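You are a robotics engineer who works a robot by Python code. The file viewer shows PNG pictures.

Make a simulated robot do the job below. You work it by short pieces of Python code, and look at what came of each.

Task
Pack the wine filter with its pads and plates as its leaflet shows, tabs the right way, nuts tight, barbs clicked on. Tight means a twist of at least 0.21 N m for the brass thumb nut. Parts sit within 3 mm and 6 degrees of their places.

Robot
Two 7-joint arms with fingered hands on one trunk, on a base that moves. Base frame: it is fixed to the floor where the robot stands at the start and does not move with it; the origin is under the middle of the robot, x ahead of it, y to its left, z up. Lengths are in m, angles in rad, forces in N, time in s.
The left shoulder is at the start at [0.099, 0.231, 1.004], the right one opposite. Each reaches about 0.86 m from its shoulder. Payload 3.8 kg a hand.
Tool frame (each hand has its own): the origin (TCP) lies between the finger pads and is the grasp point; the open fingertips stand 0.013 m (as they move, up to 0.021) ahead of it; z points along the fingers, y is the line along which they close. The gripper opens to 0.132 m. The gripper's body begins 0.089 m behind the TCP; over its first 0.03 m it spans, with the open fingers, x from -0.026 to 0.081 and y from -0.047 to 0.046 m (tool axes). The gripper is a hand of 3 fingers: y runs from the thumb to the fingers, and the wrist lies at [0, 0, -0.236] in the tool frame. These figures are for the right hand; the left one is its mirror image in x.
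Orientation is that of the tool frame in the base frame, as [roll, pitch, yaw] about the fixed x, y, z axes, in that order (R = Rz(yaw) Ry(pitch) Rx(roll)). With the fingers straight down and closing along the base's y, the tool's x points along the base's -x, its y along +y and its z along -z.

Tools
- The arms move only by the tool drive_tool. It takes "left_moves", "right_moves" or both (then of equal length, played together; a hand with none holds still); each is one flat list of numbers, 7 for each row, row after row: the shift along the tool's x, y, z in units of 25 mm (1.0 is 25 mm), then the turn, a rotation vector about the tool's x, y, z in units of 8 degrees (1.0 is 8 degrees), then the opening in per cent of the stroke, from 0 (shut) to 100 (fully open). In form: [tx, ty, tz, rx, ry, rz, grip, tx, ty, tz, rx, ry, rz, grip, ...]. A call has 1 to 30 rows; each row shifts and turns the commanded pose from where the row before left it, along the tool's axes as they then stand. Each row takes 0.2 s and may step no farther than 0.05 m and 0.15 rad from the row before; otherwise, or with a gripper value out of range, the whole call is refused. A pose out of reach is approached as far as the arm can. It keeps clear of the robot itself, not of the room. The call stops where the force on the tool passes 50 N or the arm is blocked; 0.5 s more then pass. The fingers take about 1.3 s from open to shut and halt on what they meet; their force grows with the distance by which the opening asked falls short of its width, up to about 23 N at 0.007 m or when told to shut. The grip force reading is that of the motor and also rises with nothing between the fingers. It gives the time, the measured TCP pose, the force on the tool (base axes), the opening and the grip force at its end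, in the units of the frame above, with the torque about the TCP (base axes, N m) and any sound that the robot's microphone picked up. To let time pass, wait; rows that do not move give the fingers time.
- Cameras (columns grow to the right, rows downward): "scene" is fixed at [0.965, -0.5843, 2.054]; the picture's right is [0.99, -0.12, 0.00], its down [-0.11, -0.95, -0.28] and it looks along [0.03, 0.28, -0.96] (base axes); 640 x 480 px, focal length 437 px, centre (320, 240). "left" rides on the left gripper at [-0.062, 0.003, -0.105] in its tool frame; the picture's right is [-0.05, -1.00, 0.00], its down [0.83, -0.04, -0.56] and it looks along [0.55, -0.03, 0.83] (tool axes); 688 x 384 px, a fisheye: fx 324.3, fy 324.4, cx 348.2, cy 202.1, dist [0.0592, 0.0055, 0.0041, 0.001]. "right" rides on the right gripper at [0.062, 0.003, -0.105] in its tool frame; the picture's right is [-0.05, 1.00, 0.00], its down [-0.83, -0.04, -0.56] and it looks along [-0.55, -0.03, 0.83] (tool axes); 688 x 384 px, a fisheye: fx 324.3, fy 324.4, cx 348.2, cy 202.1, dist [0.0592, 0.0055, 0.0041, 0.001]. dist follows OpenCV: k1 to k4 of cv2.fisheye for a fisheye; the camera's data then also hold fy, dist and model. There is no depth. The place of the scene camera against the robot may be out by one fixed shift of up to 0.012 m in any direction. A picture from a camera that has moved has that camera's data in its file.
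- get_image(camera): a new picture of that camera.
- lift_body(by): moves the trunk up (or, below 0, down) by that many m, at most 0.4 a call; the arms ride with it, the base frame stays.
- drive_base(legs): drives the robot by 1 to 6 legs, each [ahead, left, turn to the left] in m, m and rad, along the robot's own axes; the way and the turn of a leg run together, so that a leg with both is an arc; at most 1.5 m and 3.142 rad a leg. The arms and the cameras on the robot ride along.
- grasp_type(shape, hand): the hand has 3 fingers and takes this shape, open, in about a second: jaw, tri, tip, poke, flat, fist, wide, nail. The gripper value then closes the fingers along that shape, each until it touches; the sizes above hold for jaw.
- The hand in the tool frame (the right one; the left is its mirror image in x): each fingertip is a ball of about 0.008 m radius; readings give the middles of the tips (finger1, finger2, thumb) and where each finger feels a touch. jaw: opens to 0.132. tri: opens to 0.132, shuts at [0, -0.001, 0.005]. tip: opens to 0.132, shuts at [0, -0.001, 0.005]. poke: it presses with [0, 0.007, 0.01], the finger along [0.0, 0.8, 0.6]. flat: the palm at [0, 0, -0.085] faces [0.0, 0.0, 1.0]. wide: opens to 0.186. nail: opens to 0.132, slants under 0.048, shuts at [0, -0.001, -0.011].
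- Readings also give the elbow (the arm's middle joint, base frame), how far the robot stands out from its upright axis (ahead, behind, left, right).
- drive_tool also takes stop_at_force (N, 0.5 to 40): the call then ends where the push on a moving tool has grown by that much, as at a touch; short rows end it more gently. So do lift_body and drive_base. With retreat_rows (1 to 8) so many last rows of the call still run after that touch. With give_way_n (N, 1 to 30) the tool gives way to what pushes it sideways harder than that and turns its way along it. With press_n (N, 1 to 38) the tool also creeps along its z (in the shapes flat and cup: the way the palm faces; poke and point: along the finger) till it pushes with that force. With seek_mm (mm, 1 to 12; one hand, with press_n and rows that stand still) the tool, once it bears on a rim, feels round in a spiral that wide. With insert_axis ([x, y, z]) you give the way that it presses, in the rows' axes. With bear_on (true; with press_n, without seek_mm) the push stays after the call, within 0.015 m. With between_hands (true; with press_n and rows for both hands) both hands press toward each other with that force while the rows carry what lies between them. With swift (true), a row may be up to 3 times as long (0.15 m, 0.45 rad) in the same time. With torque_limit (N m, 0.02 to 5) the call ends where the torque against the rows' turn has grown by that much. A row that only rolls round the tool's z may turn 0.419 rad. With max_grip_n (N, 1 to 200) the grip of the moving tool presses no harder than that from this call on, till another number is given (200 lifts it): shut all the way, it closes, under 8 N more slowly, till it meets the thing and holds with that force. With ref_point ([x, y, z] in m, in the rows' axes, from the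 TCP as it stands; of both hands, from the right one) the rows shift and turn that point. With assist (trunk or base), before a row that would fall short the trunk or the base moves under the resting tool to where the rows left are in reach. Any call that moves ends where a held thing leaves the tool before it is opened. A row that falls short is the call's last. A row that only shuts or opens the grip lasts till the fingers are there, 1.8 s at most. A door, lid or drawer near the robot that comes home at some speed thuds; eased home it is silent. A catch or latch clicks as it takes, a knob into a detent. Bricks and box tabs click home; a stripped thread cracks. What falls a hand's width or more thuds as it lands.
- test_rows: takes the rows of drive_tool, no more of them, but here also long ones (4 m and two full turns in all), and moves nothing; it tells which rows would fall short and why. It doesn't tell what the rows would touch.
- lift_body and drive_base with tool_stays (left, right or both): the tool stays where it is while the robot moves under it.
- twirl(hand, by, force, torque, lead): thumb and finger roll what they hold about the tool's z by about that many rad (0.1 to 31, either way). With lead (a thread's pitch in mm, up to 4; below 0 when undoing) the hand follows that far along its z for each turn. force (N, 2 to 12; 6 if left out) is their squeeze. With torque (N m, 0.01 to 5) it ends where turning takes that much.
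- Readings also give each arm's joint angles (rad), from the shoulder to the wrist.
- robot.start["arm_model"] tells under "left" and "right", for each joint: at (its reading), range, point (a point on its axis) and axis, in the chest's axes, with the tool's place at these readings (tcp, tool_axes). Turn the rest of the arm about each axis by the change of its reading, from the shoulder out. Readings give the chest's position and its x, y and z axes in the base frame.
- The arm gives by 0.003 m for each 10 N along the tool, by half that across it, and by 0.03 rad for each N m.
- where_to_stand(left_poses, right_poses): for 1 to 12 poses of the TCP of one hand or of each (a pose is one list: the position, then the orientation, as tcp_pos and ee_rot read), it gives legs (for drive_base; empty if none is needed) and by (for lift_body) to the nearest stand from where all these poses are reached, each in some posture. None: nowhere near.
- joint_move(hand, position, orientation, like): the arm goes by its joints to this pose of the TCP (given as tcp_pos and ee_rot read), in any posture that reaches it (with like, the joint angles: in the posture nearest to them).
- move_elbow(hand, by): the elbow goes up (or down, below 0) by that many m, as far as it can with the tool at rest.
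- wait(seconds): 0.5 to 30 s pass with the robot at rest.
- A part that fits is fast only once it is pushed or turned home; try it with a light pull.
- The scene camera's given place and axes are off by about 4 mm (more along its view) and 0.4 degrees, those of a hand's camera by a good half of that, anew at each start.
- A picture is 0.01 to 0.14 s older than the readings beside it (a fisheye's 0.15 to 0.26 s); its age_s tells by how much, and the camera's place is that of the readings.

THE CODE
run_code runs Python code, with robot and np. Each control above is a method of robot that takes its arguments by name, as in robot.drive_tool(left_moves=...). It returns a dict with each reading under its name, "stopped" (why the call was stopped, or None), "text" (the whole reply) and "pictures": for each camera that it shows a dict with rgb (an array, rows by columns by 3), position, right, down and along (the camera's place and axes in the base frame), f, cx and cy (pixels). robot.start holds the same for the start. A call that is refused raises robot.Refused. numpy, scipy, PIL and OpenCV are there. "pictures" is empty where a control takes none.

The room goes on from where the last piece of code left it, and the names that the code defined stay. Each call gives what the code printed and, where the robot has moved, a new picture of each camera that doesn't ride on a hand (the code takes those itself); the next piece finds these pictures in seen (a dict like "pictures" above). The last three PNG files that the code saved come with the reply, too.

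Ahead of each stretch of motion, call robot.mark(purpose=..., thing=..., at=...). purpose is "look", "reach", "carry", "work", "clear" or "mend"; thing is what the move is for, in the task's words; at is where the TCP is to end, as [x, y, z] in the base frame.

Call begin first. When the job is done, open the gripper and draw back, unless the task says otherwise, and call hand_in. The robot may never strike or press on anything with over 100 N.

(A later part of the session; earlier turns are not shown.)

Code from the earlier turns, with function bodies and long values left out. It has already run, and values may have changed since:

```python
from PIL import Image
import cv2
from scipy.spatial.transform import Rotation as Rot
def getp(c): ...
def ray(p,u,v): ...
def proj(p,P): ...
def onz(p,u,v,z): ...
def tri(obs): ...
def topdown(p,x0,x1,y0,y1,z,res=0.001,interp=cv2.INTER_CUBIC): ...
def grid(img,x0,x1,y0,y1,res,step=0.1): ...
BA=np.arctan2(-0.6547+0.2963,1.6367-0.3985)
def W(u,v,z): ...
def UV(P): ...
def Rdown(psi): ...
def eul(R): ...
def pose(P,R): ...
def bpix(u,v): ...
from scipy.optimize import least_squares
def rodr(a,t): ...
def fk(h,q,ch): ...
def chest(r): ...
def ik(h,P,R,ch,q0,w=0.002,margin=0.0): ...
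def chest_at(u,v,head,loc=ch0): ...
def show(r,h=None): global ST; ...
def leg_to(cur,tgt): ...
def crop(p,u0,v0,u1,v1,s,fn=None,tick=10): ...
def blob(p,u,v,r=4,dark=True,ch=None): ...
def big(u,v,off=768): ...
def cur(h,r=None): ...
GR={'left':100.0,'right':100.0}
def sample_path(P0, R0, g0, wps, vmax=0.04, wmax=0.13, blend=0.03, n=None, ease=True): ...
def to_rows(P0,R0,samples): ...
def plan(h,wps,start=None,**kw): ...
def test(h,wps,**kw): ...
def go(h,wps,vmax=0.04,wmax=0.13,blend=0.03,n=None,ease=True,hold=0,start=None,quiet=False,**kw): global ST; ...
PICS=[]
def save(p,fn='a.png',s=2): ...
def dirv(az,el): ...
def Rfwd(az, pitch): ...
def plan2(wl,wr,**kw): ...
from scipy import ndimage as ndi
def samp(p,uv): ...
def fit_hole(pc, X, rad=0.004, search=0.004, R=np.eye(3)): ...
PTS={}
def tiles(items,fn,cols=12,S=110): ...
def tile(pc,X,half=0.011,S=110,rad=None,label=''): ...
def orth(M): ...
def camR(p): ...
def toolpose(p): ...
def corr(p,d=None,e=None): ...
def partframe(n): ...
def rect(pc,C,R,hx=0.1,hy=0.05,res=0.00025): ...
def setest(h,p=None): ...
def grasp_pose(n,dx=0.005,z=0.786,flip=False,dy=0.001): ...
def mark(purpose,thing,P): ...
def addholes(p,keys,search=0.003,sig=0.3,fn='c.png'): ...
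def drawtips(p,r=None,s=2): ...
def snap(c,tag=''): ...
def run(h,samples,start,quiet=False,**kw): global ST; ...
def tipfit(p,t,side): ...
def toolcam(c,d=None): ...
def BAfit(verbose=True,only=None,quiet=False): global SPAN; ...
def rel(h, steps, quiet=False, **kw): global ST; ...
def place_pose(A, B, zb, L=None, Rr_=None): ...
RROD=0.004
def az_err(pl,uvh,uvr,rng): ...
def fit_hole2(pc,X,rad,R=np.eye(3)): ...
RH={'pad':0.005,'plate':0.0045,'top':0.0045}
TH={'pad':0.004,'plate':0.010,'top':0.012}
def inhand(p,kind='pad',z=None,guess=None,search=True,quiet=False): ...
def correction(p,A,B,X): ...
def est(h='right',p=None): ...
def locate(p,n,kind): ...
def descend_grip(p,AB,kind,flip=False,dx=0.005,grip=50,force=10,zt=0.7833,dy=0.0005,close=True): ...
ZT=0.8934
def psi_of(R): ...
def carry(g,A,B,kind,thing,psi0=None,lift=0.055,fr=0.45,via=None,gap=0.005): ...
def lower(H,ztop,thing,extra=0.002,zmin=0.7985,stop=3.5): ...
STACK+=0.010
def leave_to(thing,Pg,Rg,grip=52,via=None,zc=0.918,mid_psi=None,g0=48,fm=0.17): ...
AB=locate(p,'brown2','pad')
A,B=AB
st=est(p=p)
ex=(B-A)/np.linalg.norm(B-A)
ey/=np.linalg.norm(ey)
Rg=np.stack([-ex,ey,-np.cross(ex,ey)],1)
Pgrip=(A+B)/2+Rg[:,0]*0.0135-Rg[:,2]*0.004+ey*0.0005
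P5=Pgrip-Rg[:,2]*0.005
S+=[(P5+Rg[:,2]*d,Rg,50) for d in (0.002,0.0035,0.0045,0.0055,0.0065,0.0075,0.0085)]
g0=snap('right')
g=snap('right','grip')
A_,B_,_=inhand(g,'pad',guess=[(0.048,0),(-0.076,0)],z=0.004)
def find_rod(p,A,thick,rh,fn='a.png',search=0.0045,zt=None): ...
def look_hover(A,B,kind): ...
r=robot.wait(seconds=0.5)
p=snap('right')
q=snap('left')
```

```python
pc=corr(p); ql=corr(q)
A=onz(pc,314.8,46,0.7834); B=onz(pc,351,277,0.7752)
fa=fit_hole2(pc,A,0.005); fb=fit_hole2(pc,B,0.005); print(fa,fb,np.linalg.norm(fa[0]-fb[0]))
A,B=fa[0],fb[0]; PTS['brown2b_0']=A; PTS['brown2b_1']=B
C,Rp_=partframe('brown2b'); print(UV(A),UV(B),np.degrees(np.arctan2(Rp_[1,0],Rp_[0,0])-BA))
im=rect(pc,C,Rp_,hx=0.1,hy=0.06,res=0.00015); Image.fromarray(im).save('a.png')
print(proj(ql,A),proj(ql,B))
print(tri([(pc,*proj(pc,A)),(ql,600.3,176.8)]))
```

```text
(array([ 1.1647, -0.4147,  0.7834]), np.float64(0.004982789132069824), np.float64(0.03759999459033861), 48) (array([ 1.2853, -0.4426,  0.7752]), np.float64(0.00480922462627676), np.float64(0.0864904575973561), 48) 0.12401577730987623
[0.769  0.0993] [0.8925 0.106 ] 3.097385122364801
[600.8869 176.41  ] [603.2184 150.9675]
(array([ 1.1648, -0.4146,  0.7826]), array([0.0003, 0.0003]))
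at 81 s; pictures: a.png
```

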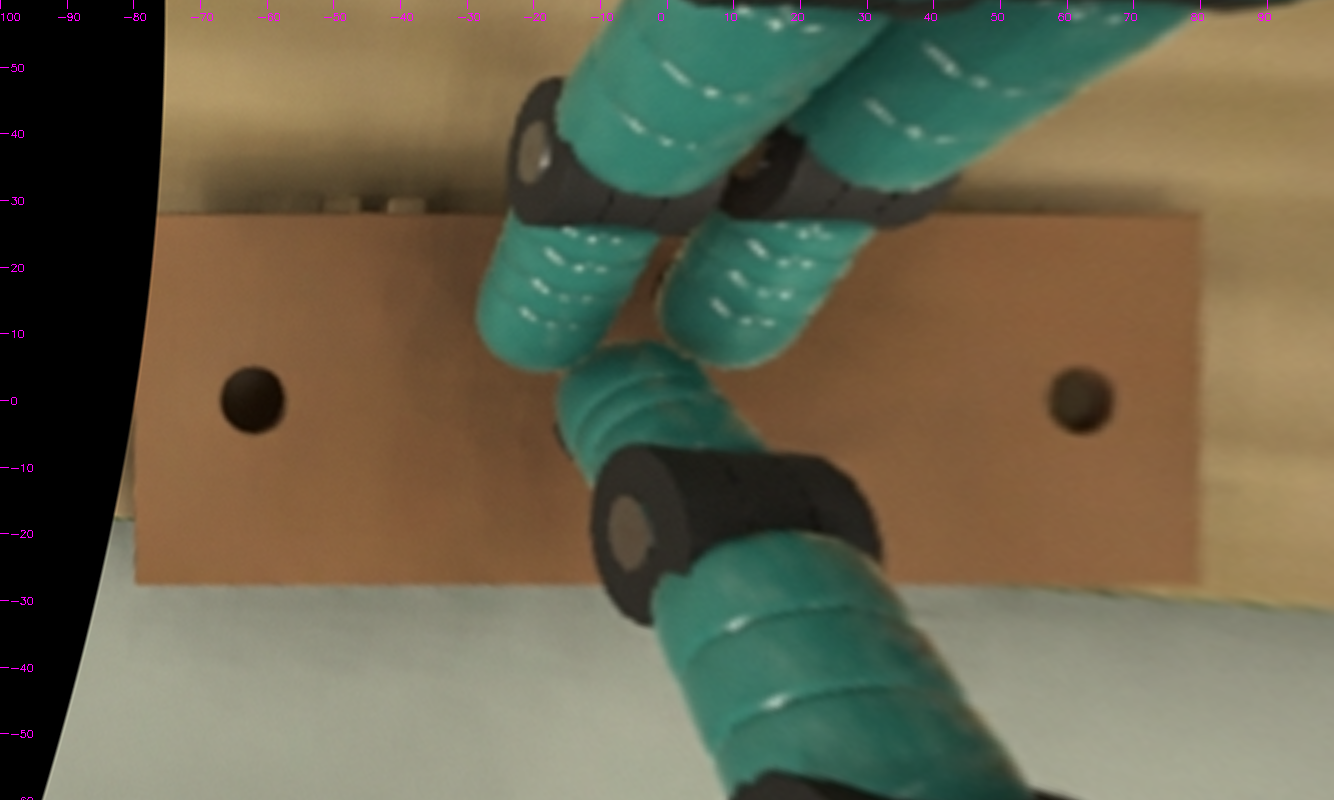

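```python
st=est(p=p)
ex,ey=Rp_[:,0],Rp_[:,1]; Rg=np.stack([-ex,ey,-np.cross(ex,ey)],1)
Rg=Rg@Rot.from_rotvec([np.radians(-1.0),0,0]).as_matrix()
print('thumb lower than fingers by',(Rg@np.array([0,0.07,0]))[2])
Pgrip=C+Rg[:,0]*0.030+ey*0.0055; Pgrip[2]=0.7850
mark('mend','second brown pad',Pgrip)
P5=Pgrip-Rg[:,2]*0.004
top=Pgrip-Rg[:,2]*0.020
S=sample_path(*st,0,[(top,Rg,58)],n=5,ease=False)
GR['right']=0
r=run('right',S+[S[-1]]*2,st,quiet=True); print(r['right_finger_gap'],r['right_tcp_pos'],top)
p=snap('right'); Image.fromarray(drawtips(p)).save('a.png'); res=inhand(p,'pad',guess=[(0.032,-0.005),(-0.092,-0.005)],z=0.023)
```

```text
thumb lower than fingers by 0.0012189949970452573
0.0753 [1.1994, -0.4164, 0.8049] [ 1.1983 -0.4172  0.805 ]
holes in tool [31.73 -6.63 23.06] [-92.27  -6.31  23.06] radii [4.95, 4.99] med [0.05, 0.09] [48, 48]
at 82 s; pictures: scene, a.png
```

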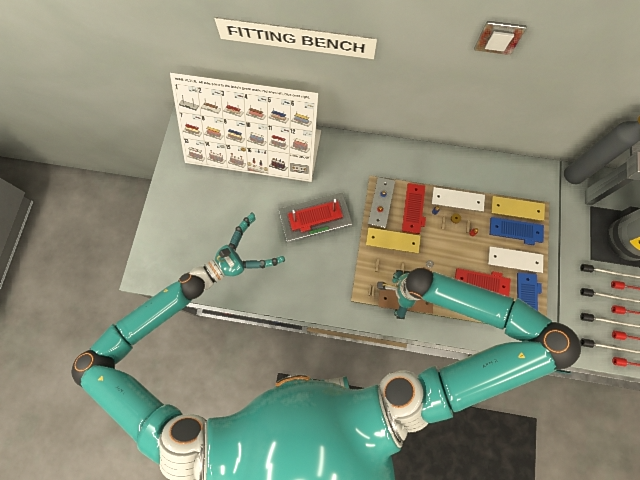

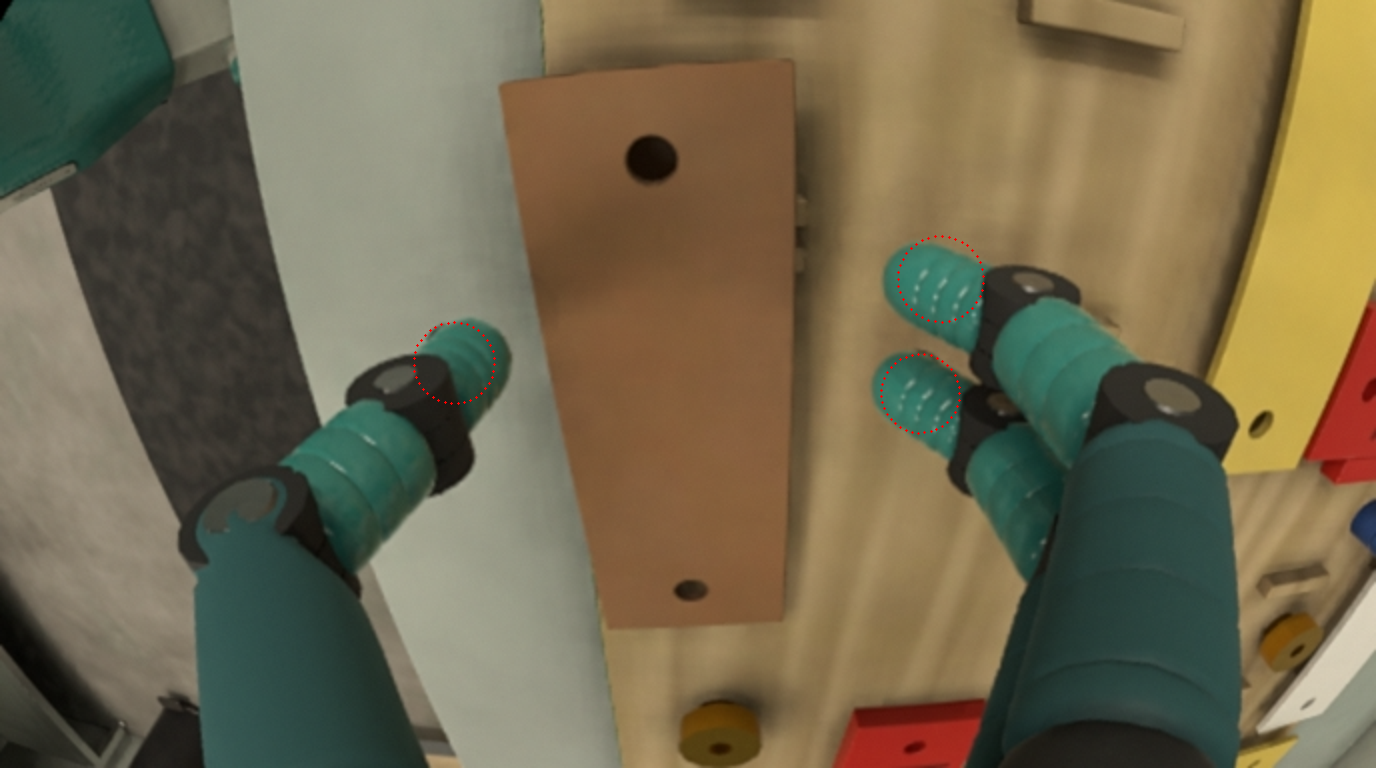

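```python
r=rel('right',[(0,0,d,58) for d in (0.005,0.005,0.005,0.002,0.0015,0.001,0.001,0.001,0.001,0.001)],stop_at_force=2.5,quiet=True)
print('touch:',r['right_tcp_pos'],r.get('right_touch'),r['right_contact_force'],(r['stopped'] or '')[:20])
g0=snap('right'); inhand(g0,'pad',guess=[(0.032,-0.0065),(-0.092,-0.0065)],z=0.003)
r=rel('right',[(0,0,0,58),(0,0,0,0)],max_grip_n=8,press_n=3,quiet=True)
print('grip:',r['right_tcp_pos'],r['right_finger_gap'],r['right_grasp_force'],r.get('right_touch'),r['right_contact_force'],r['right_fingertips'],r['stopped'])
g=snap('right','grip'); save(g,'a.png'); A_,B_,_=inhand(g,'pad',guess=[(0.032,0),(-0.092,0)],z=0.003)
```

```text
touch: [1.1975, -0.4162, 0.7821] [None, [-0.0153, 0.0483, 0.0142], None] [-0.6, 0.1, 0.7] stopped in row 10 (r
holes in tool [31.65 -5.92  1.11] [-92.35  -5.55   1.11] radii [5.03, 5.0] med [0.03, 0.1] [48, 48]
grip: [1.1976, -0.4164, 0.7824] 0.0563 0.1 [None, [-0.0158, 0.0377, 0.0145], None] [0.0, 1.8, 2.9] [[0.012, 0.0357, 0.005], [-0.0125, 0.037, 0.0051], [-0.0004, -0.0374, 0.0045]] None
holes in tool [30.37  0.48  1.53] [-93.6   -2.24   1.53] radii [5.03, 4.99] med [0.05, 0.1] [48, 48]
at 87 s; pictures: scene, a.png
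```

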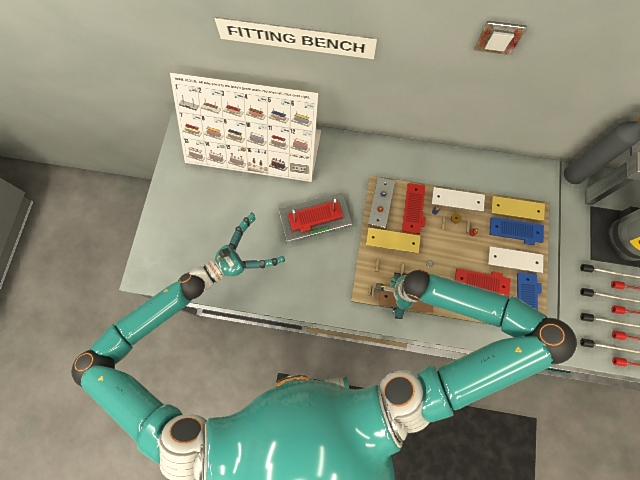

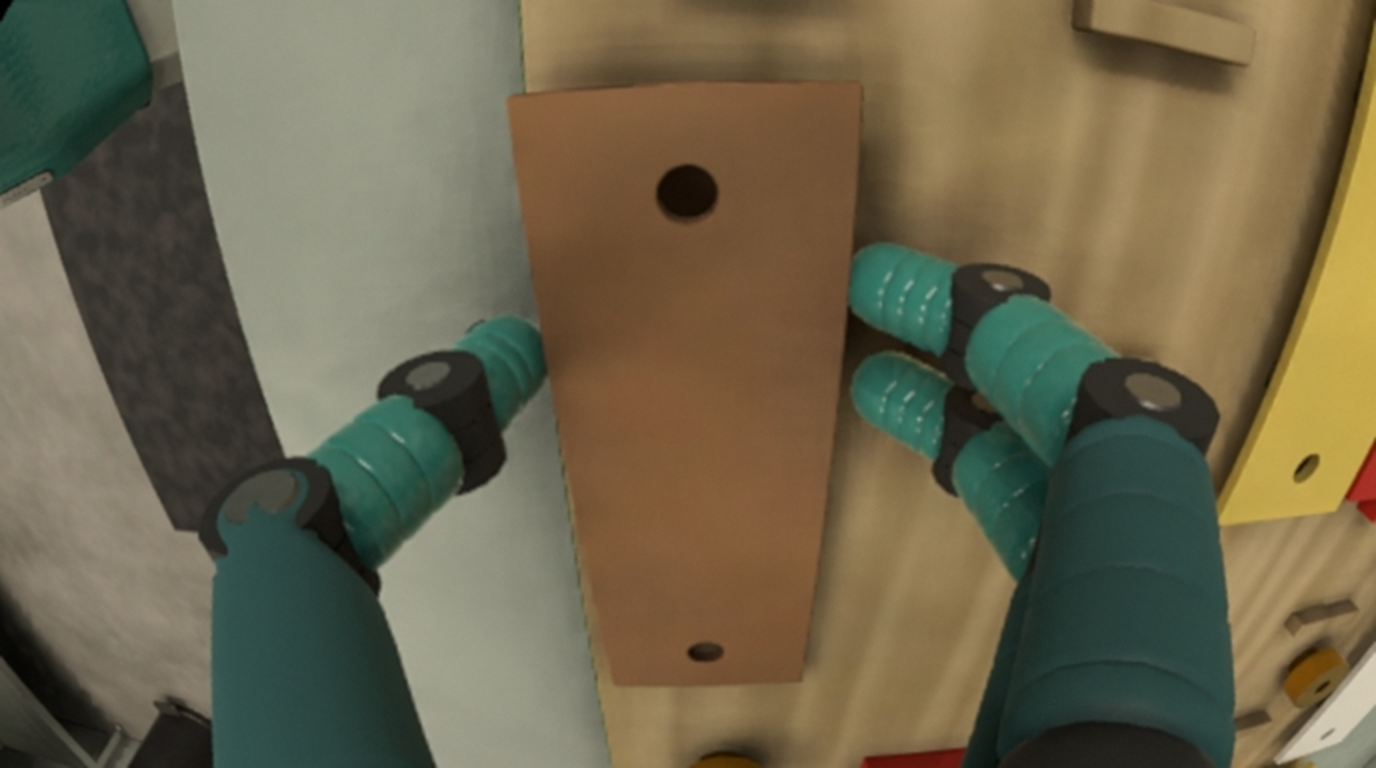

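```python
r=rel('right',[(0,0,-0.0007,0),(0,0,0,0),(0,0,0,0),(0,0,0,0)],max_grip_n=10,quiet=True)
print('grip:',r['right_tcp_pos'],r['right_finger_gap'],r['right_grasp_force'],r.get('right_touch'),r['right_contact_force'],r['right_fingertips'],r['stopped'])
g=snap('right','grip'); A_,B_,_=inhand(g,'pad',guess=[A_,B_])
if r['right_grasp_force']>7:
    r=rel('right',[(0,0,-0.003,0),(0,0,-0.005,0),(0,0,-0.005,0),(0,0,0,0),(0,0,0,0)],quiet=True)
    print('lift:',r['right_tcp_pos'],r['right_finger_gap'],r['right_grasp_force'],r.get('right_touch'),r['right_contact_force'],r['right_fingertips'],r['stopped'])
    g=snap('right','grip'); A_,B_,_=inhand(g,'pad',guess=[A_,B_])
save(g,'a.png')
```

```text
grip: [1.1974, -0.4157, 0.7839] 0.0506 9.9 [[0.0119, 0.0272, 0.0053], [-0.0125, 0.0287, 0.0077], [0.0002, -0.0278, 0.0035]] [-0.6, -0.1, 2.0] [[0.0112, 0.0334, 0.0053], [-0.0112, 0.0342, 0.0047], [-0.0001, -0.0344, 0.0041]] None
holes in tool [30.3   0.77  2.13] [-93.65  -2.71   2.13] radii [5.05, 4.95] med [0.04, 0.13] [48, 48]
lift: [1.1986, -0.4159, 0.7959] 0.0509 10.0 [[0.0118, 0.0277, 0.005], [-0.0111, 0.028, 0.0052], [0.0003, -0.0278, 0.0033]] [0.1, -0.5, -0.4] [[0.0112, 0.0334, 0.0053], [-0.012, 0.0333, 0.0053], [-0.0001, -0.0344, 0.0041]] None
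holes in tool [28.72  0.43  6.88] [-95.23  -3.04   6.88] radii [5.44, 4.91] med [0.06, 0.1] [48, 48]
at 89 s; pictures: scene, a.png
```

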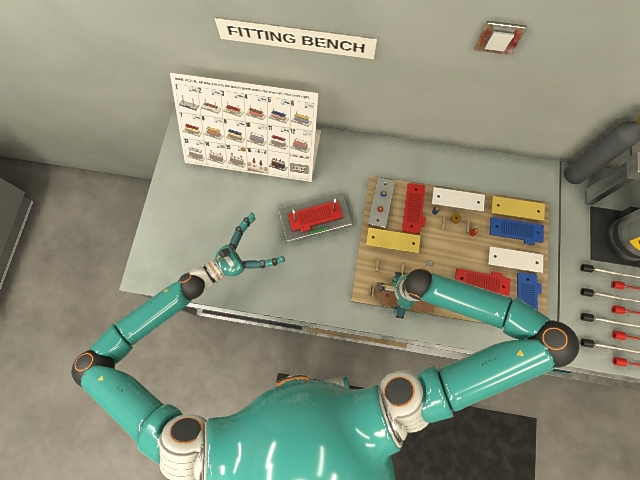

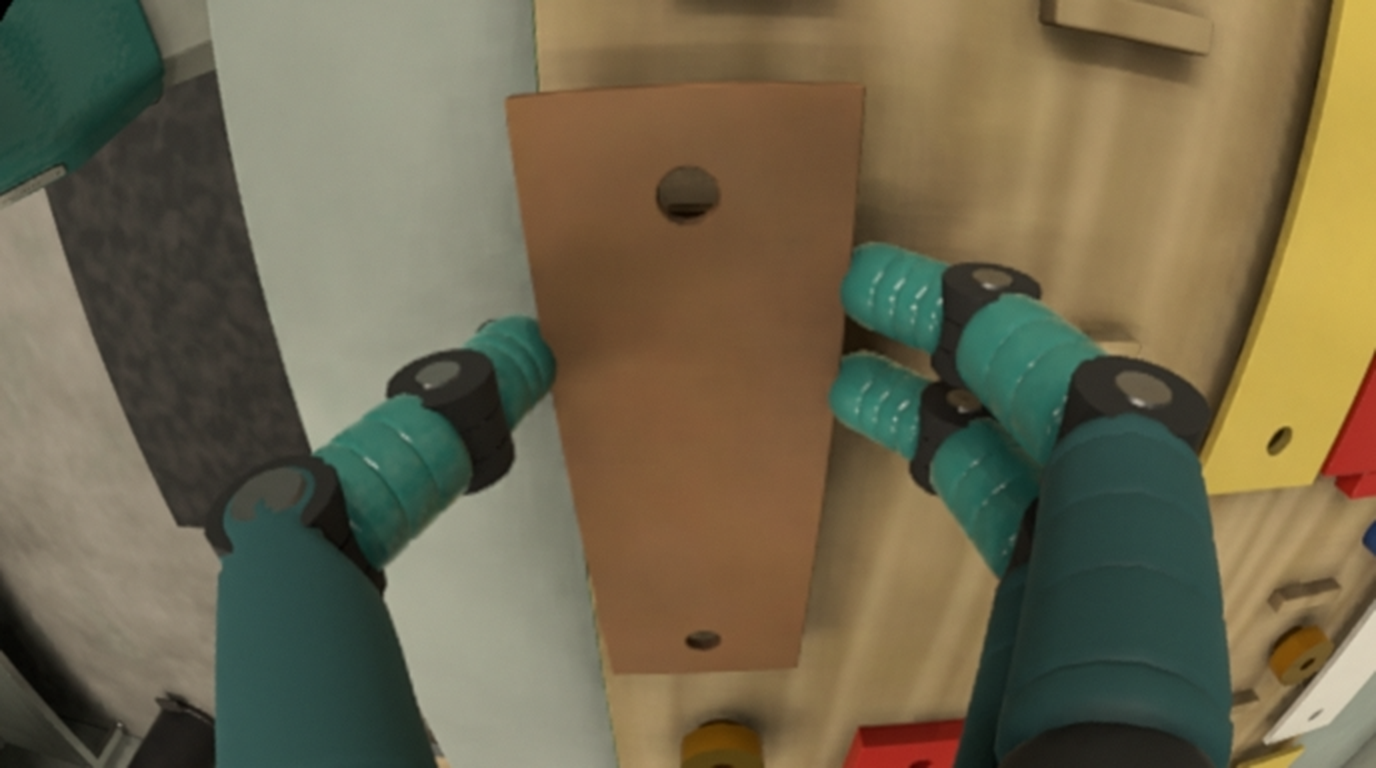

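```python
def edge_pts(tc,C,R,kind,w=0.002):
    # outline points of the top face: returns pixel, local normal (2D), offset
    segs=[]
    for x in np.arange(-0.074,0.0741,0.004):
        for sgn in (1,-1): segs.append((np.array([x,0.028*sgn,0]),np.array([0,sgn,0.]),0.028))
    for y in np.arange(-0.022,0.0221,0.004):
        for sgn in (1,-1): segs.append((np.array([0.08*sgn,y,0]),np.array([sgn,0,0.]),0.08))
    out=[]; tt=np.arange(-w,w+1e-9,0.00005)
    for X,n,off in segs:
        Xt=C+R@X
        if n[1]!=0 and -0.032<Xt[0]<0.024: continue
        if kind=='plate' and n[1]<0 and 0.02<abs(X[0])<0.06: continue
        uv=proj(tc,Xt+np.outer(tt,R@n))
        if uv[:,1].min()<1 or uv[:,1].max()>382: continue
        s=ndi.gaussian_filter1d(samp(tc,uv),3,axis=0); g=np.linalg.norm(np.gradient(s,axis=0),axis=1); j=g[3:-3].argmax()+3
        if g[j]<0.8 or j<=3 or j>=len(g)-4: continue
        out.append((uv[j],n,off))
    return out
def pose_inhand(p,A,B,kind,fn=None,quiet=False):
    tc=toolcam('right'); tc['rgb']=p['rgb']; c=tc['position']
    ex=(A-B)/np.linalg.norm(A-B); ey=np.cross([0,0,1],ex); ey/=np.linalg.norm(ey); R=np.stack([ex,ey,np.cross(ex,ey)],1); C=(A+B)/2
    for it,w in enumerate((0.003,0.0015,0.001)):
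        hs=[fit_hole2(tc,C+R[:,0]*0.062*s,RH[kind],R) for s in (1,-1)]
        huv=[proj(tc,h[0]) for h in hs]; E=edge_pts(tc,C,R,kind,w)
        D=np.array([ray(tc,*e[0]) for e in E]); N=np.array([e[1] for e in E]); OFF=np.array([e[2] for e in E])
        def f(x):
            Rn=Rot.from_rotvec(x[3:6]).as_matrix()@R; Cn=C+x[:3]; n=Rn[:,2]
            Y=c+D*(((Cn-c)@n)/(D@n))[:,None]; L=(Y-Cn)@Rn
            return np.r_[((L*N).sum(1)-OFF-x[6])/0.0002,np.concatenate([(proj(tc,Cn+Rn[:,0]*0.062*s)-u)/0.2 for s,u in zip((1,-1),huv)]),x[6]/0.00005,Rn[2,1]/0.01]
        s=least_squares(f,np.zeros(7),loss='soft_l1',x_scale=0.001)
        R=Rot.from_rotvec(s.x[3:6]).as_matrix()@R; C=C+s.x[:3]
    A2,B2=C+R[:,0]*0.062,C-R[:,0]*0.062
    if not quiet: print('pose: A',np.round(A2*1000,2),'B',np.round(B2*1000,2),'rotvec deg',np.round(np.degrees(Rot.from_matrix(R).as_rotvec()),2),'z at grip',round((C[2]-C[0]*R[2,0])*1000,2),'edge bias',round(s.x[6]*1000,2),'n',len(E),'res',round(float(np.median(np.abs(s.fun))),2))
    if fn:
        im=np.array(Image.fromarray(p['rgb']).resize((1376,768),Image.BICUBIC))
        for e in E: cv2.circle(im,(int((e[0][0]+.5)*2),int((e[0][1]+.5)*2)),2,(0,255,255),-1)
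        Image.fromarray(im).save(fn)
    return A2,B2,R
for q in [x for x in PICS if x['tag'] in ('G1','G2')and x['cam']=='right']:
    a,b,_=inhand(q,quiet=True); pose_inhand(q,a,b,'pad')
gs=[x for x in PICS if x['tag']=='grip']
a,b,_=inhand(gs[0],'plate',quiet=True); pose_inhand(gs[0],a,b,'plate')
hv=[x for x in PICS if x['tag']=='hover' and x['cam']=='right'][0]; pose_inhand(hv,a,b,'plate')
a,b,_=inhand(gs[1],'pad',guess=[(0.048,0),(-0.076,0)],z=0.004,quiet=True); pose_inhand(gs[1],a,b,'pad')
for q in gs[2:]:
    a,b,_=inhand(q,'pad',guess=[(0.030,0),(-0.094,-0.002)],z=0.003,quiet=True); A_,B_,Rh=pose_inhand(q,a,b,'pad',fn='a.png')
```

```text
pose: A [55.94  0.47  2.49] B [-68.05  -0.56   2.11] rotvec deg [ 0.56 -0.17  0.48] z at grip 2.31 edge bias -0.22 n 48 res 0.84
pose: A [55.95  0.08  2.75] B [-68.05  -0.65   2.39] rotvec deg [ 0.2  -0.17  0.34] z at grip 2.59 edge bias -0.04 n 55 res 0.62
pose: A [56.95  0.13  3.29] B [-67.04  -0.3    3.61] rotvec deg [0.05 0.15 0.2 ] z at grip 3.44 edge bias -0.12 n 39 res 0.45
pose: A [57.02  0.6   2.97] B [-66.97   0.16   4.  ] rotvec deg [0.45 0.47 0.2 ] z at grip 3.44 edge bias -0.08 n 39 res 0.62
pose: A [46.58 -0.44  4.1 ] B [-77.42  -0.38   4.31] rotvec deg [ 0.15  0.1  -0.03] z at grip 4.18 edge bias -0.03 n 47 res 0.68
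pose: A [30.33  0.46  1.72] B [-93.63  -2.45   1.77] rotvec deg [0.18 0.02 1.34] z at grip 1.73 edge bias -0.08 n 58 res 0.73
pose: A [30.28  0.73  2.38] B [-93.66  -2.88   2.32] rotvec deg [ 1.26 -0.01  1.67] z at grip 2.37 edge bias -0.03 n 66 res 0.89
pose: A [30.33  0.56  1.28] B [-93.55  -2.95   5.61] rotvec deg [0.61 2.01 1.61] z at grip 2.34 edge bias -0.04 n 68 res 1.08
at 89 s; pictures: a.png
```

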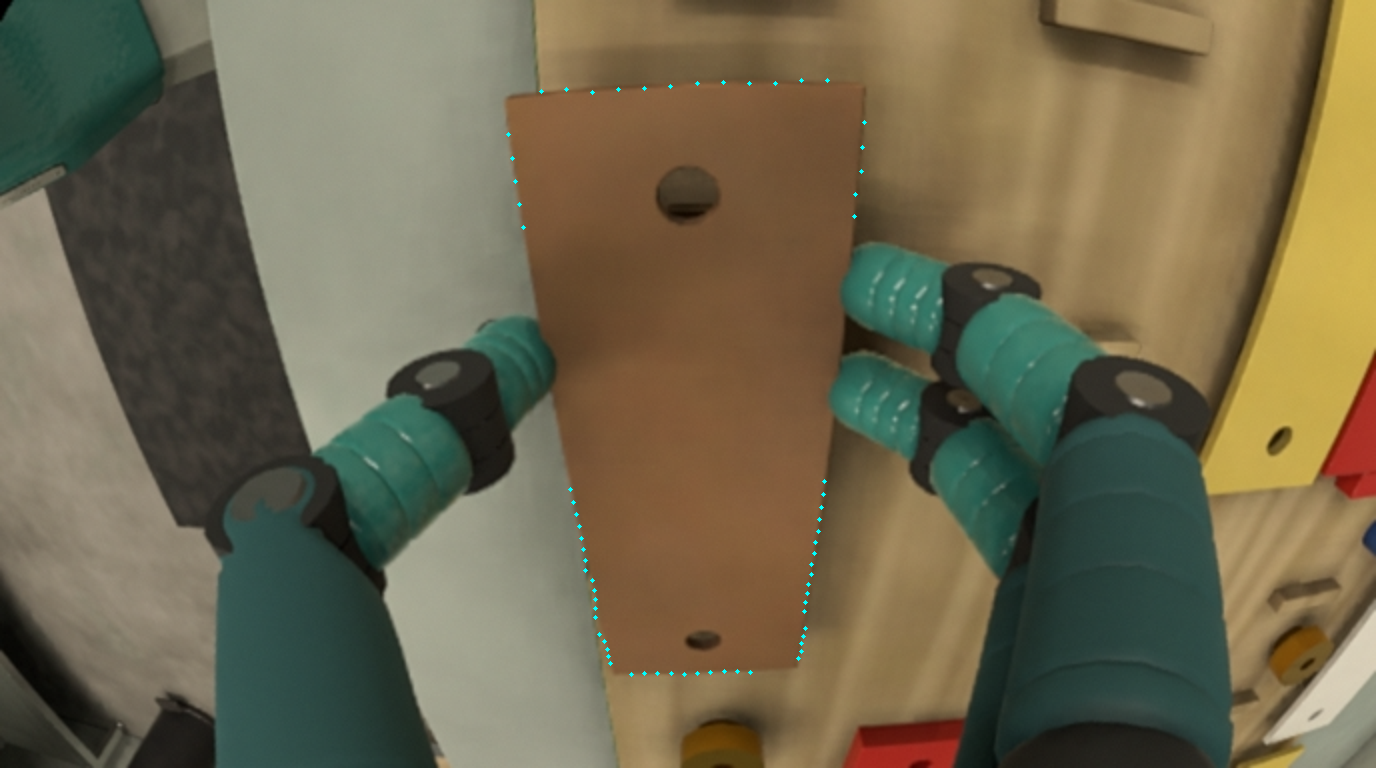

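```python
def place_pose(A,B,zb,L=None,Rr_=None):
    L=PTS['tipL'] if L is None else L; Rr_=PTS['tipR'] if Rr_ is None else Rr_
    ex=(A-B)/np.linalg.norm(A-B); ey=np.cross([0,0,1],ex); ey/=np.linalg.norm(ey); Rh=np.stack([ex,ey,np.cross(ex,ey)],1)
    R=Rdown(np.arctan2(*(Rr_-L)[1::-1]))@Rh.T
    Cw=(L+Rr_)/2; Cw=np.r_[Cw[:2],zb]
    return Cw-R@((A+B)/2),R
def find_rod(p,A,thick,rh,fn=None):
    pc=corr(p); TP,TR=pc['TP'],pc['TR']
    ang=np.linspace(0,2*np.pi,48,endpoint=False); D=np.stack([np.cos(ang),np.sin(ang),0*ang],1)
    c=pc['position']; Aw=TP+TR@A
    def vis(X,m):
        ok=np.ones(X.shape[:-1],bool)
        for z in (Aw[2],Aw[2]-thick):
            Y=c+(X-c)*((z-c[2])/(X[...,2:3]-c[2])); ok&=np.linalg.norm(Y[...,:2]-Aw[:2],axis=-1)<rh-m
        uv=proj(pc,X); return ok&(uv[...,1]>0.5)
    g0=PTS['tipL']
    g=np.arange(-0.0025,0.0025,0.0001); GX,GY=np.meshgrid(g,g); C=np.stack([g0[0]+GX,g0[1]+GY,np.full_like(GX,ZT)],-1).reshape(-1,3)
    tot=0
    for rad,w,dz in ((RROD,0.0003,-0.0009),(0.0031,0.0003,0)):
        Xi=C[:,None]+D*(rad-w)+[0,0,dz]; Xo=C[:,None]+D*(rad+w)+[0,0,dz]
        v=vis(Xo,0.0001)&vis(Xi,0.0001); si=samp(pc,proj(pc,Xi)); so=samp(pc,proj(pc,Xo))
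        d=np.clip((so-si).sum(-1),-30,70)
        tot=tot+(d*v).sum(1)/(v.sum(1)+10)
    k=tot.argmax(); X=C[k]
    u,v_=proj(pc,Aw); u0=int(u)-32; v0=max(int(v_)-24,0)
    im=crop(p,u0,v0,u0+65,v0+45,14,tick=5)
    def dots(Q,col):
        for q in proj(pc,Q): cv2.circle(im,(int((q[0]-u0+.5)*14),int((q[1]-v0+.5)*14)),2,col,-1)
    dots(X+D*RROD+[0,0,-0.0009],(255,0,0)); dots(X+D*0.0031,(255,255,0)); dots(Aw+D*rh,(0,255,0))
    print('rod seen minus expected',np.round((X-g0)*1000,2),'score',round(tot[k],1),'gap under part',round((Aw[2]-thick-ZT)*1000,1))
    return X,im
def look_hover(A,B,kind):
    h=snap('right','hover'); l=snap('left','hover')
    A2,B2,Rh=pose_inhand(h,A,B,kind)
    X,im=find_rod(h,A2,TH[kind],RH[kind])
    tc=toolcam('right'); ang=np.linspace(0,2*np.pi,24,endpoint=False); D=np.stack([np.cos(ang),np.sin(ang),0*ang],1)
    uv=proj(tc,B2); u0,v0=int(uv[0])-32,int(uv[1])-12
    b=crop(h,u0,v0,u0+65,v0+24,14,tick=0)
    for q in proj(tc,B2+D*RH[kind]): cv2.circle(b,(int((q[0]-u0+.5)*14),int((q[1]-v0+.5)*14)),2,(0,255,0),-1)
    c=crop(l,250,10,432,110,5)
    Image.fromarray(np.vstack([im,b,c])).resize((683,1100)).save('a.png')
    pc=corr(h); st=(pc['TP'],pc['TR']); zc=(pc['TP']+pc['TR']@((A2+B2)/2))[2]
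    tg=place_pose(A2,B2,zc,X,X+PTS['tipR']-PTS['tipL'])
    print('correction mm',np.round((tg[0]-st[0])*1000,2),'mrad',np.round(Rot.from_matrix(tg[1]@st[1].T).as_rotvec()*1000,1))
    return dict(h=h,l=l,A=A2,B=B2,X=X,st=st,tg=tg,kind=kind,zc=zc)
def carry(g,A,B,kind,thing,psi0=None,lift=0.055,fr=0.45,via=None,gap=0.006,vmax=0.03):
    P0,R0=est(p=g)
    Pp,Rp=place_pose(A,B,ZT+gap+TH[kind])
    psi0=psi_of(R0) if psi0 is None else psi0; psi1=psi_of(Rp)
    d=Pp-P0; d[2]=0; L=np.linalg.norm(d); f=min(fr,max((L-0.22)/L,0.1))
    M=P0+d*f; M[2]=Pp[2]+0.015
    N=P0+d*(1-0.03/L); N[2]=Pp[2]+0.012
    wps=[(P0+[0,0,lift],R0,0)]+(via or [(M,Rdown(psi0+(psi1-psi0)*max(f,0.3)),0)])+[(N,Rp,0),(Pp,Rp,0)]
    t=robot.test_rows(right_moves=plan('right',wps,start=(P0,R0),vmax=vmax,blend=0.03)[:210])['text']
    if not t.startswith('every row'): print(t); return None
    mark('carry',thing,Pp)
    r=go('right',wps,start=(P0,R0),vmax=vmax,blend=0.03,hold=2,quiet=True)
    print(r['stopped'],r['right_tcp_pos'],r['right_finger_gap'],r['right_grasp_force'],r.get('right_mean force'),r['right_joint angles'])
    if r['stopped']: return None
    return look_hover(A,B,kind)
def lower(H,ztop,thing,extra=0.002,zmin=0.7985,stop=3.5):
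    st=H['st']; P1,R1=H['tg']; zA=P1[2]-H['zc']
    zend=max(ztop+TH[H['kind']]+zA,zmin); z=P1[2]; zeng=ZT+TH[H['kind']]+zA-0.003
    zs=[z-0.0005]
    while zs[-1]>zeng: zs.append(zs[-1]-0.0022)
    a=zs[-1]; n=max(int(np.ceil((a-(zend+0.003))/0.0049)),1); zs+=list(np.linspace(a,zend+0.003,n+1)[1:])
    zs+=[zend+0.001,zend-0.0005]+([zend-0.0005-d for d in np.arange(0.001,extra+1e-6,0.001)])
    mark('carry',thing,[P1[0],P1[1],zend])
    S=[(np.r_[P1[:2],zz],R1,0) for zz in zs]
    if len(S)>30: S=S[:29]+S[-1:]
    r=run('right',S,st,stop_at_force=stop,quiet=True)
    print('rows',len(S),(r['stopped'] or '')[:22],r['right_tcp_pos'],'expected z',round(zend,4),r['right_contact_force'],r['right_moment'],r['right_finger_gap'],{k:v for k,v in r.items() if k not in robot.start and not any(s in k for s in ('joints allow','touch','stopped'))})
    h=snap('right','down'); l=snap('left','down')
    Image.fromarray(np.hstack([crop(h,200,0,500,384,2,tick=0),crop(l,220,0,476,256,3,tick=0)])).save('a.png')
    return r,h
H=carry(g,A_,B_,'pad','second brown pad',lift=0.045,gap=0.008)
```

```text
None [0.9557, -0.1415, 0.9078] 0.0508 10.2 [-0.04, 0.1, 0.02] [2.073, 0.714, -1.227, 1.061, 1.585, -1.73, 0.693]
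pose: A [30.49  0.82  0.76] B [-93.34  -2.46   6.37] rotvec deg [1.79 2.62 1.48] z at grip 2.14 edge bias -0.01 n 68 res 0.76
rod seen minus expected [-1.1 -0.3  0. ] score 88.4 gap under part 8.4
correction mm [ 0.77 -0.08 -0.4 ] mrad [  4.9 -12.   -7.7]
at 93 s; pictures: scene, a.png
```

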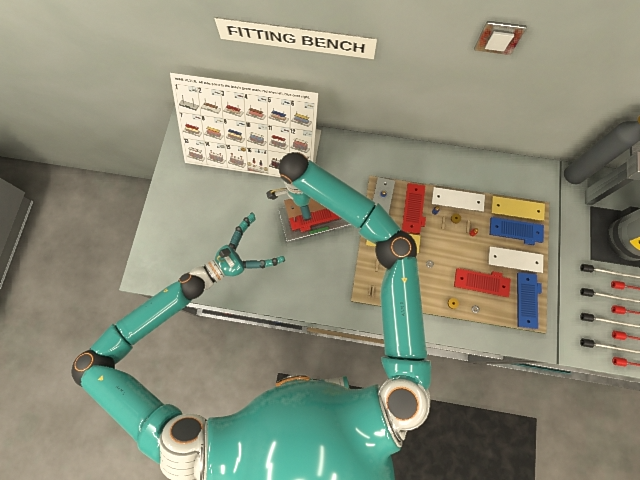

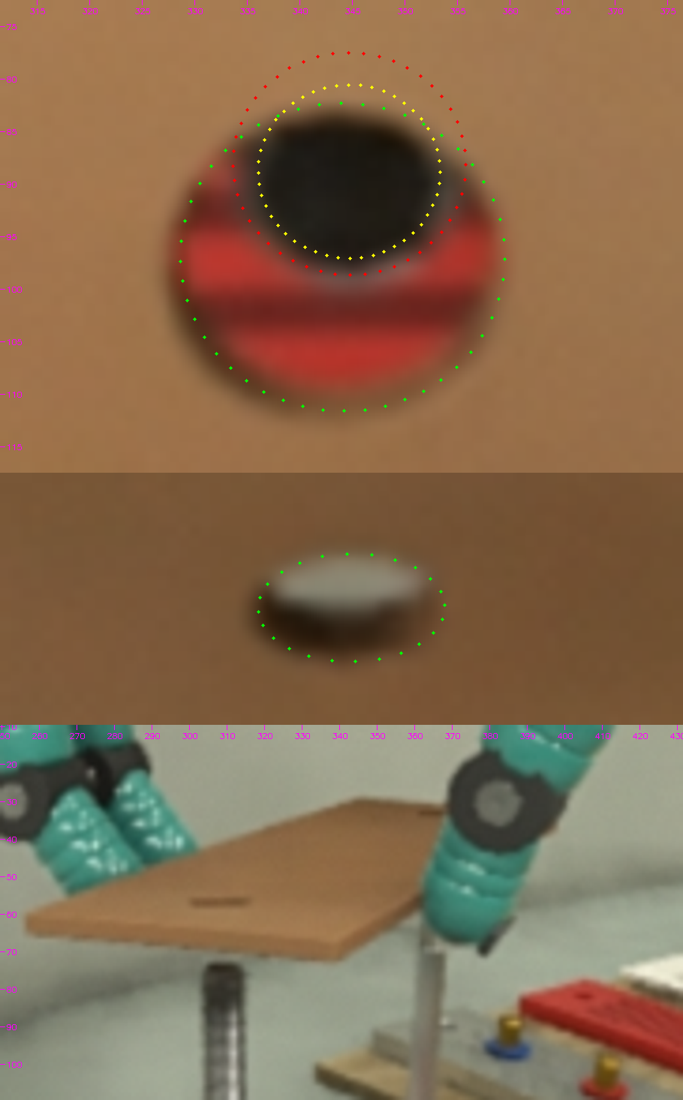

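```python
r,h=lower(H,STACK,'second brown pad',extra=0.0,zmin=0.812)
```

```text
rows 25  [0.9578, -0.1415, 0.8118] expected z 0.812 [0.0, -0.2, 0.2] [-0.02, -0.03, 0.01] 0.0501 {}
at 98 s; pictures: scene, a.png
```

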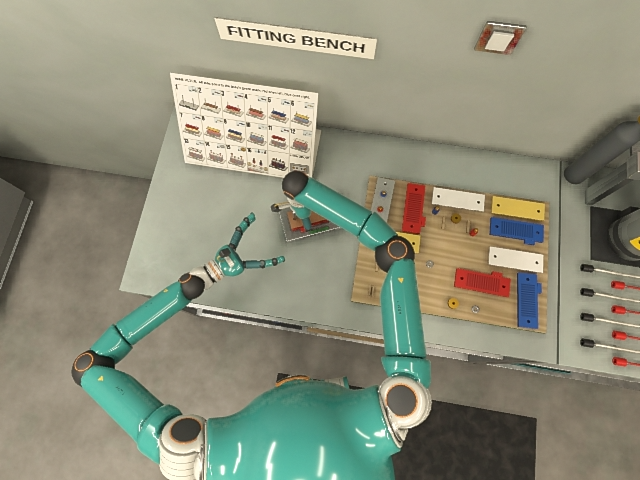

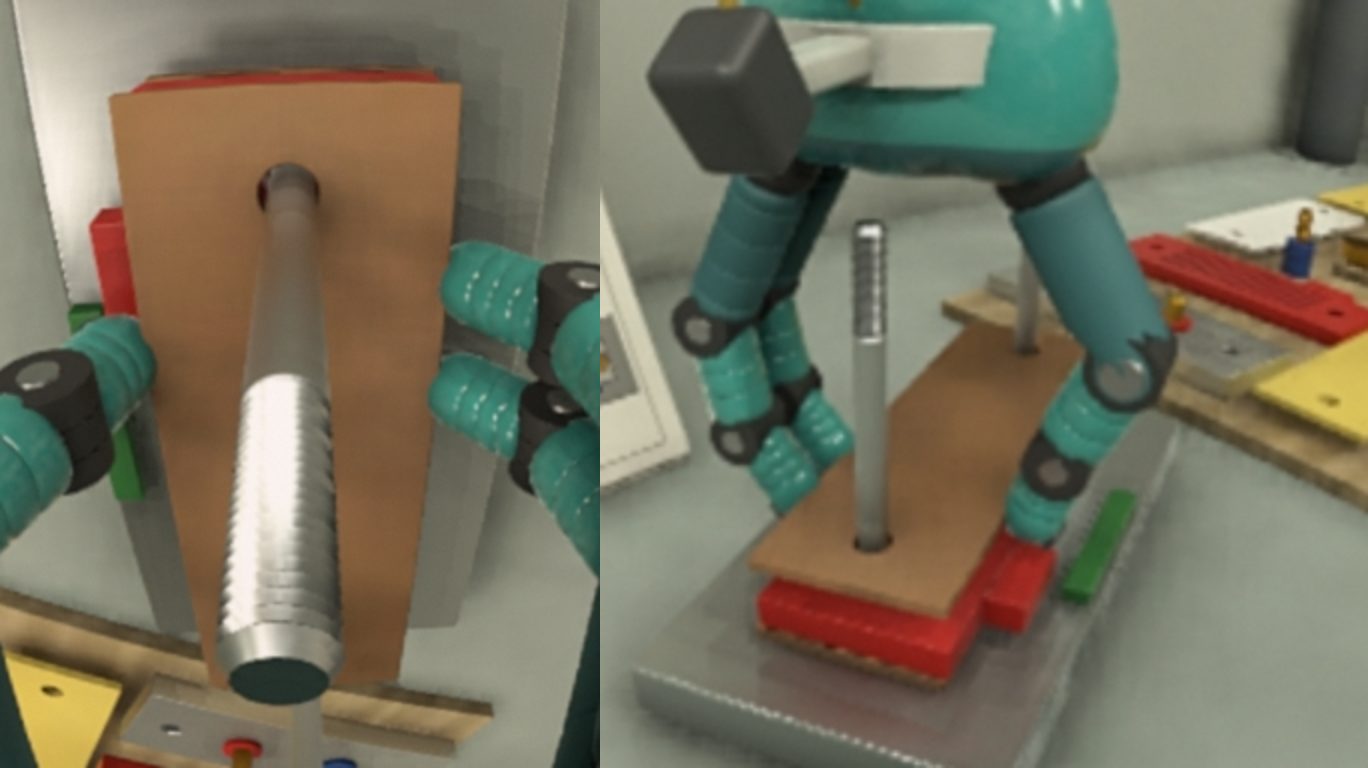

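```python
STACK+=0.004
Pg,Rg=grasp_pose('blue2',z=0.815)
p=leave_to('first blue plate',Pg,Rg,grip=50)
AB=locate(p,'blue2','plate')
```

```text
None [1.5737, -0.4744, 0.8174] 0.0664 [0.2, -0.06, 0.37] [1.536, 2.26, -1.759, 1.527, 2.117, -1.058, -1.824]
blue2 0 (array([ 1.2, -2.1,  0. ]), np.float64(4.8), np.float64(0.05), 36)
blue2 1 (array([ 0.3, -2.2,  0. ]), np.float64(4.66), np.float64(0.1), 48)
span 0.12364443410494606
at 105 s; pictures: scene, a.png, b.png
```

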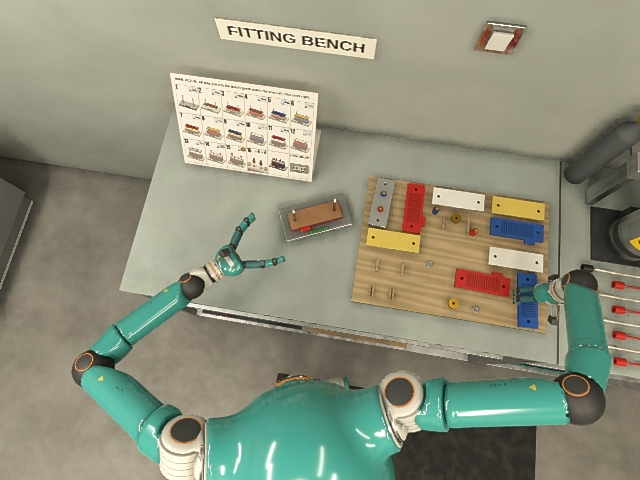

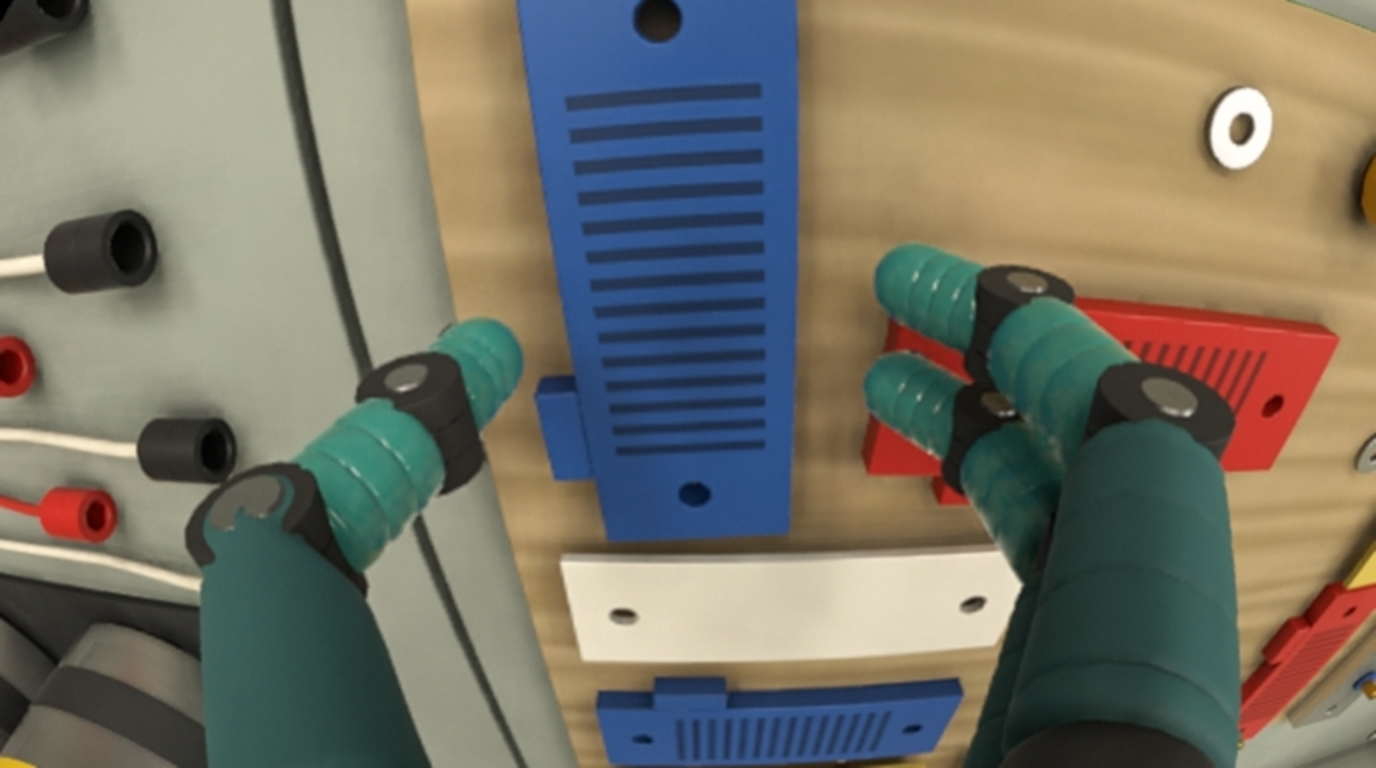

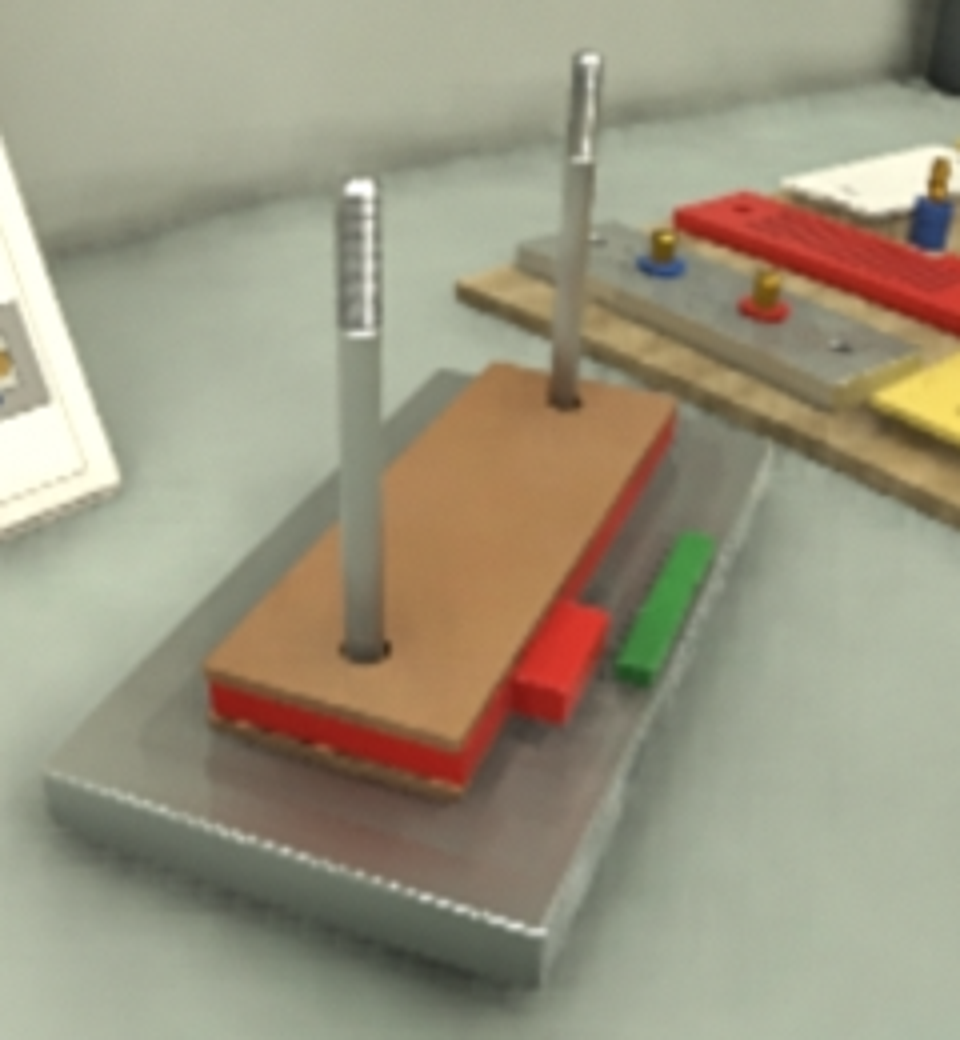

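```python
def descend_grip(p,AB,kind,flip=False,dx=0.005,grip=50,force=10,zt=0.7833,dy=0.0005,close=True,roll=None):
    A,B=AB; st=est(p=p)
    psi=np.arctan2(*(B-A)[1::-1])+(np.pi if flip else 0); R=Rdown(psi); P=(A+B)/2+R[:,0]*dx+R[:,1]*dy; P[2]=zt+0.005
    R=R@Rot.from_rotvec([np.radians(roll if roll is not None else (-0.5 if kind=='plate' else 0)),0,0]).as_matrix()
    print('shift',np.round((P-st[0])*1000,1))
    mid=P.copy(); mid[2]=max(P[2]+0.012,(P[2]+st[0][2])/2)
    S=sample_path(*st,GR['right'],[(mid,R,grip),(P,R,grip)],vmax=0.005,ease=False,blend=0)
    S+=[(P-[0,0,d],R,grip) for d in (0.002,0.0035,0.0045,0.0055,0.0065,0.0075,0.0085,0.0095)]
    r=run('right',S,st,stop_at_force=2.5,quiet=True); print('touch:',r['right_tcp_pos'],r['right_ee_rot'],r.get('right_touch'),r['right_contact_force'],(r['stopped'] or '')[:20])
    if not close or abs(r['right_tcp_pos'][2]-zt)>0.003: print('not closing'); return None
    steps=[(0,0,-0.0012,grip),(0,0,0,0)] if kind=='pad' else [(0,0,0,0)]
    r=rel('right',steps,max_grip_n=force,quiet=True)
    if r['right_grasp_force']<0.7*force: r=rel('right',[(0,0,0,0)]*2,quiet=True)
    print('grip:',r['right_tcp_pos'],r['right_finger_gap'],r['right_grasp_force'],r.get('right_touch'),r['right_contact_force'],r['right_fingertips'])
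    g=snap('right','grip'); save(g,'a.png')
    a,b,_=inhand(g,kind,guess=[(0.062-dx,0),(-0.062-dx,0)],z=0.003,quiet=True)
    A2,B2,Rh=pose_inhand(g,a,b,kind)
    return g,A2,B2
mark('reach','first blue plate',[*((AB[0]+AB[1])/2)[:2],0.784])
g,A_,B_=descend_grip(p,AB,'plate',grip=48)
```

```text
shift [  3.1  -2.  -28.3]
touch: [1.5781, -0.4783, 0.7827] [3.141, 0.003, -1.805] [None, [-0.0091, 0.041, 0.0143], None] [0.1, -0.5, 1.3] stopped in row 12 (r
grip: [1.578, -0.4784, 0.7829] 0.0507 9.9 [[0.012, 0.0289, 0.0066], [-0.0112, 0.0285, 0.0078], [-0.0001, -0.0284, 0.0039]] [-1.0, -0.5, 1.4] [[0.0113, 0.0339, 0.0044], [-0.0115, 0.0337, 0.0053], [-0.0002, -0.0338, 0.0034]]
pose: A [55.2   0.31  3.68] B [-68.8    0.52   3.36] rotvec deg [ 0.26 -0.15 -0.1 ] z at grip 3.54 edge bias -0.07 n 41 res 0.58
at 109 s; pictures: scene, a.png
```

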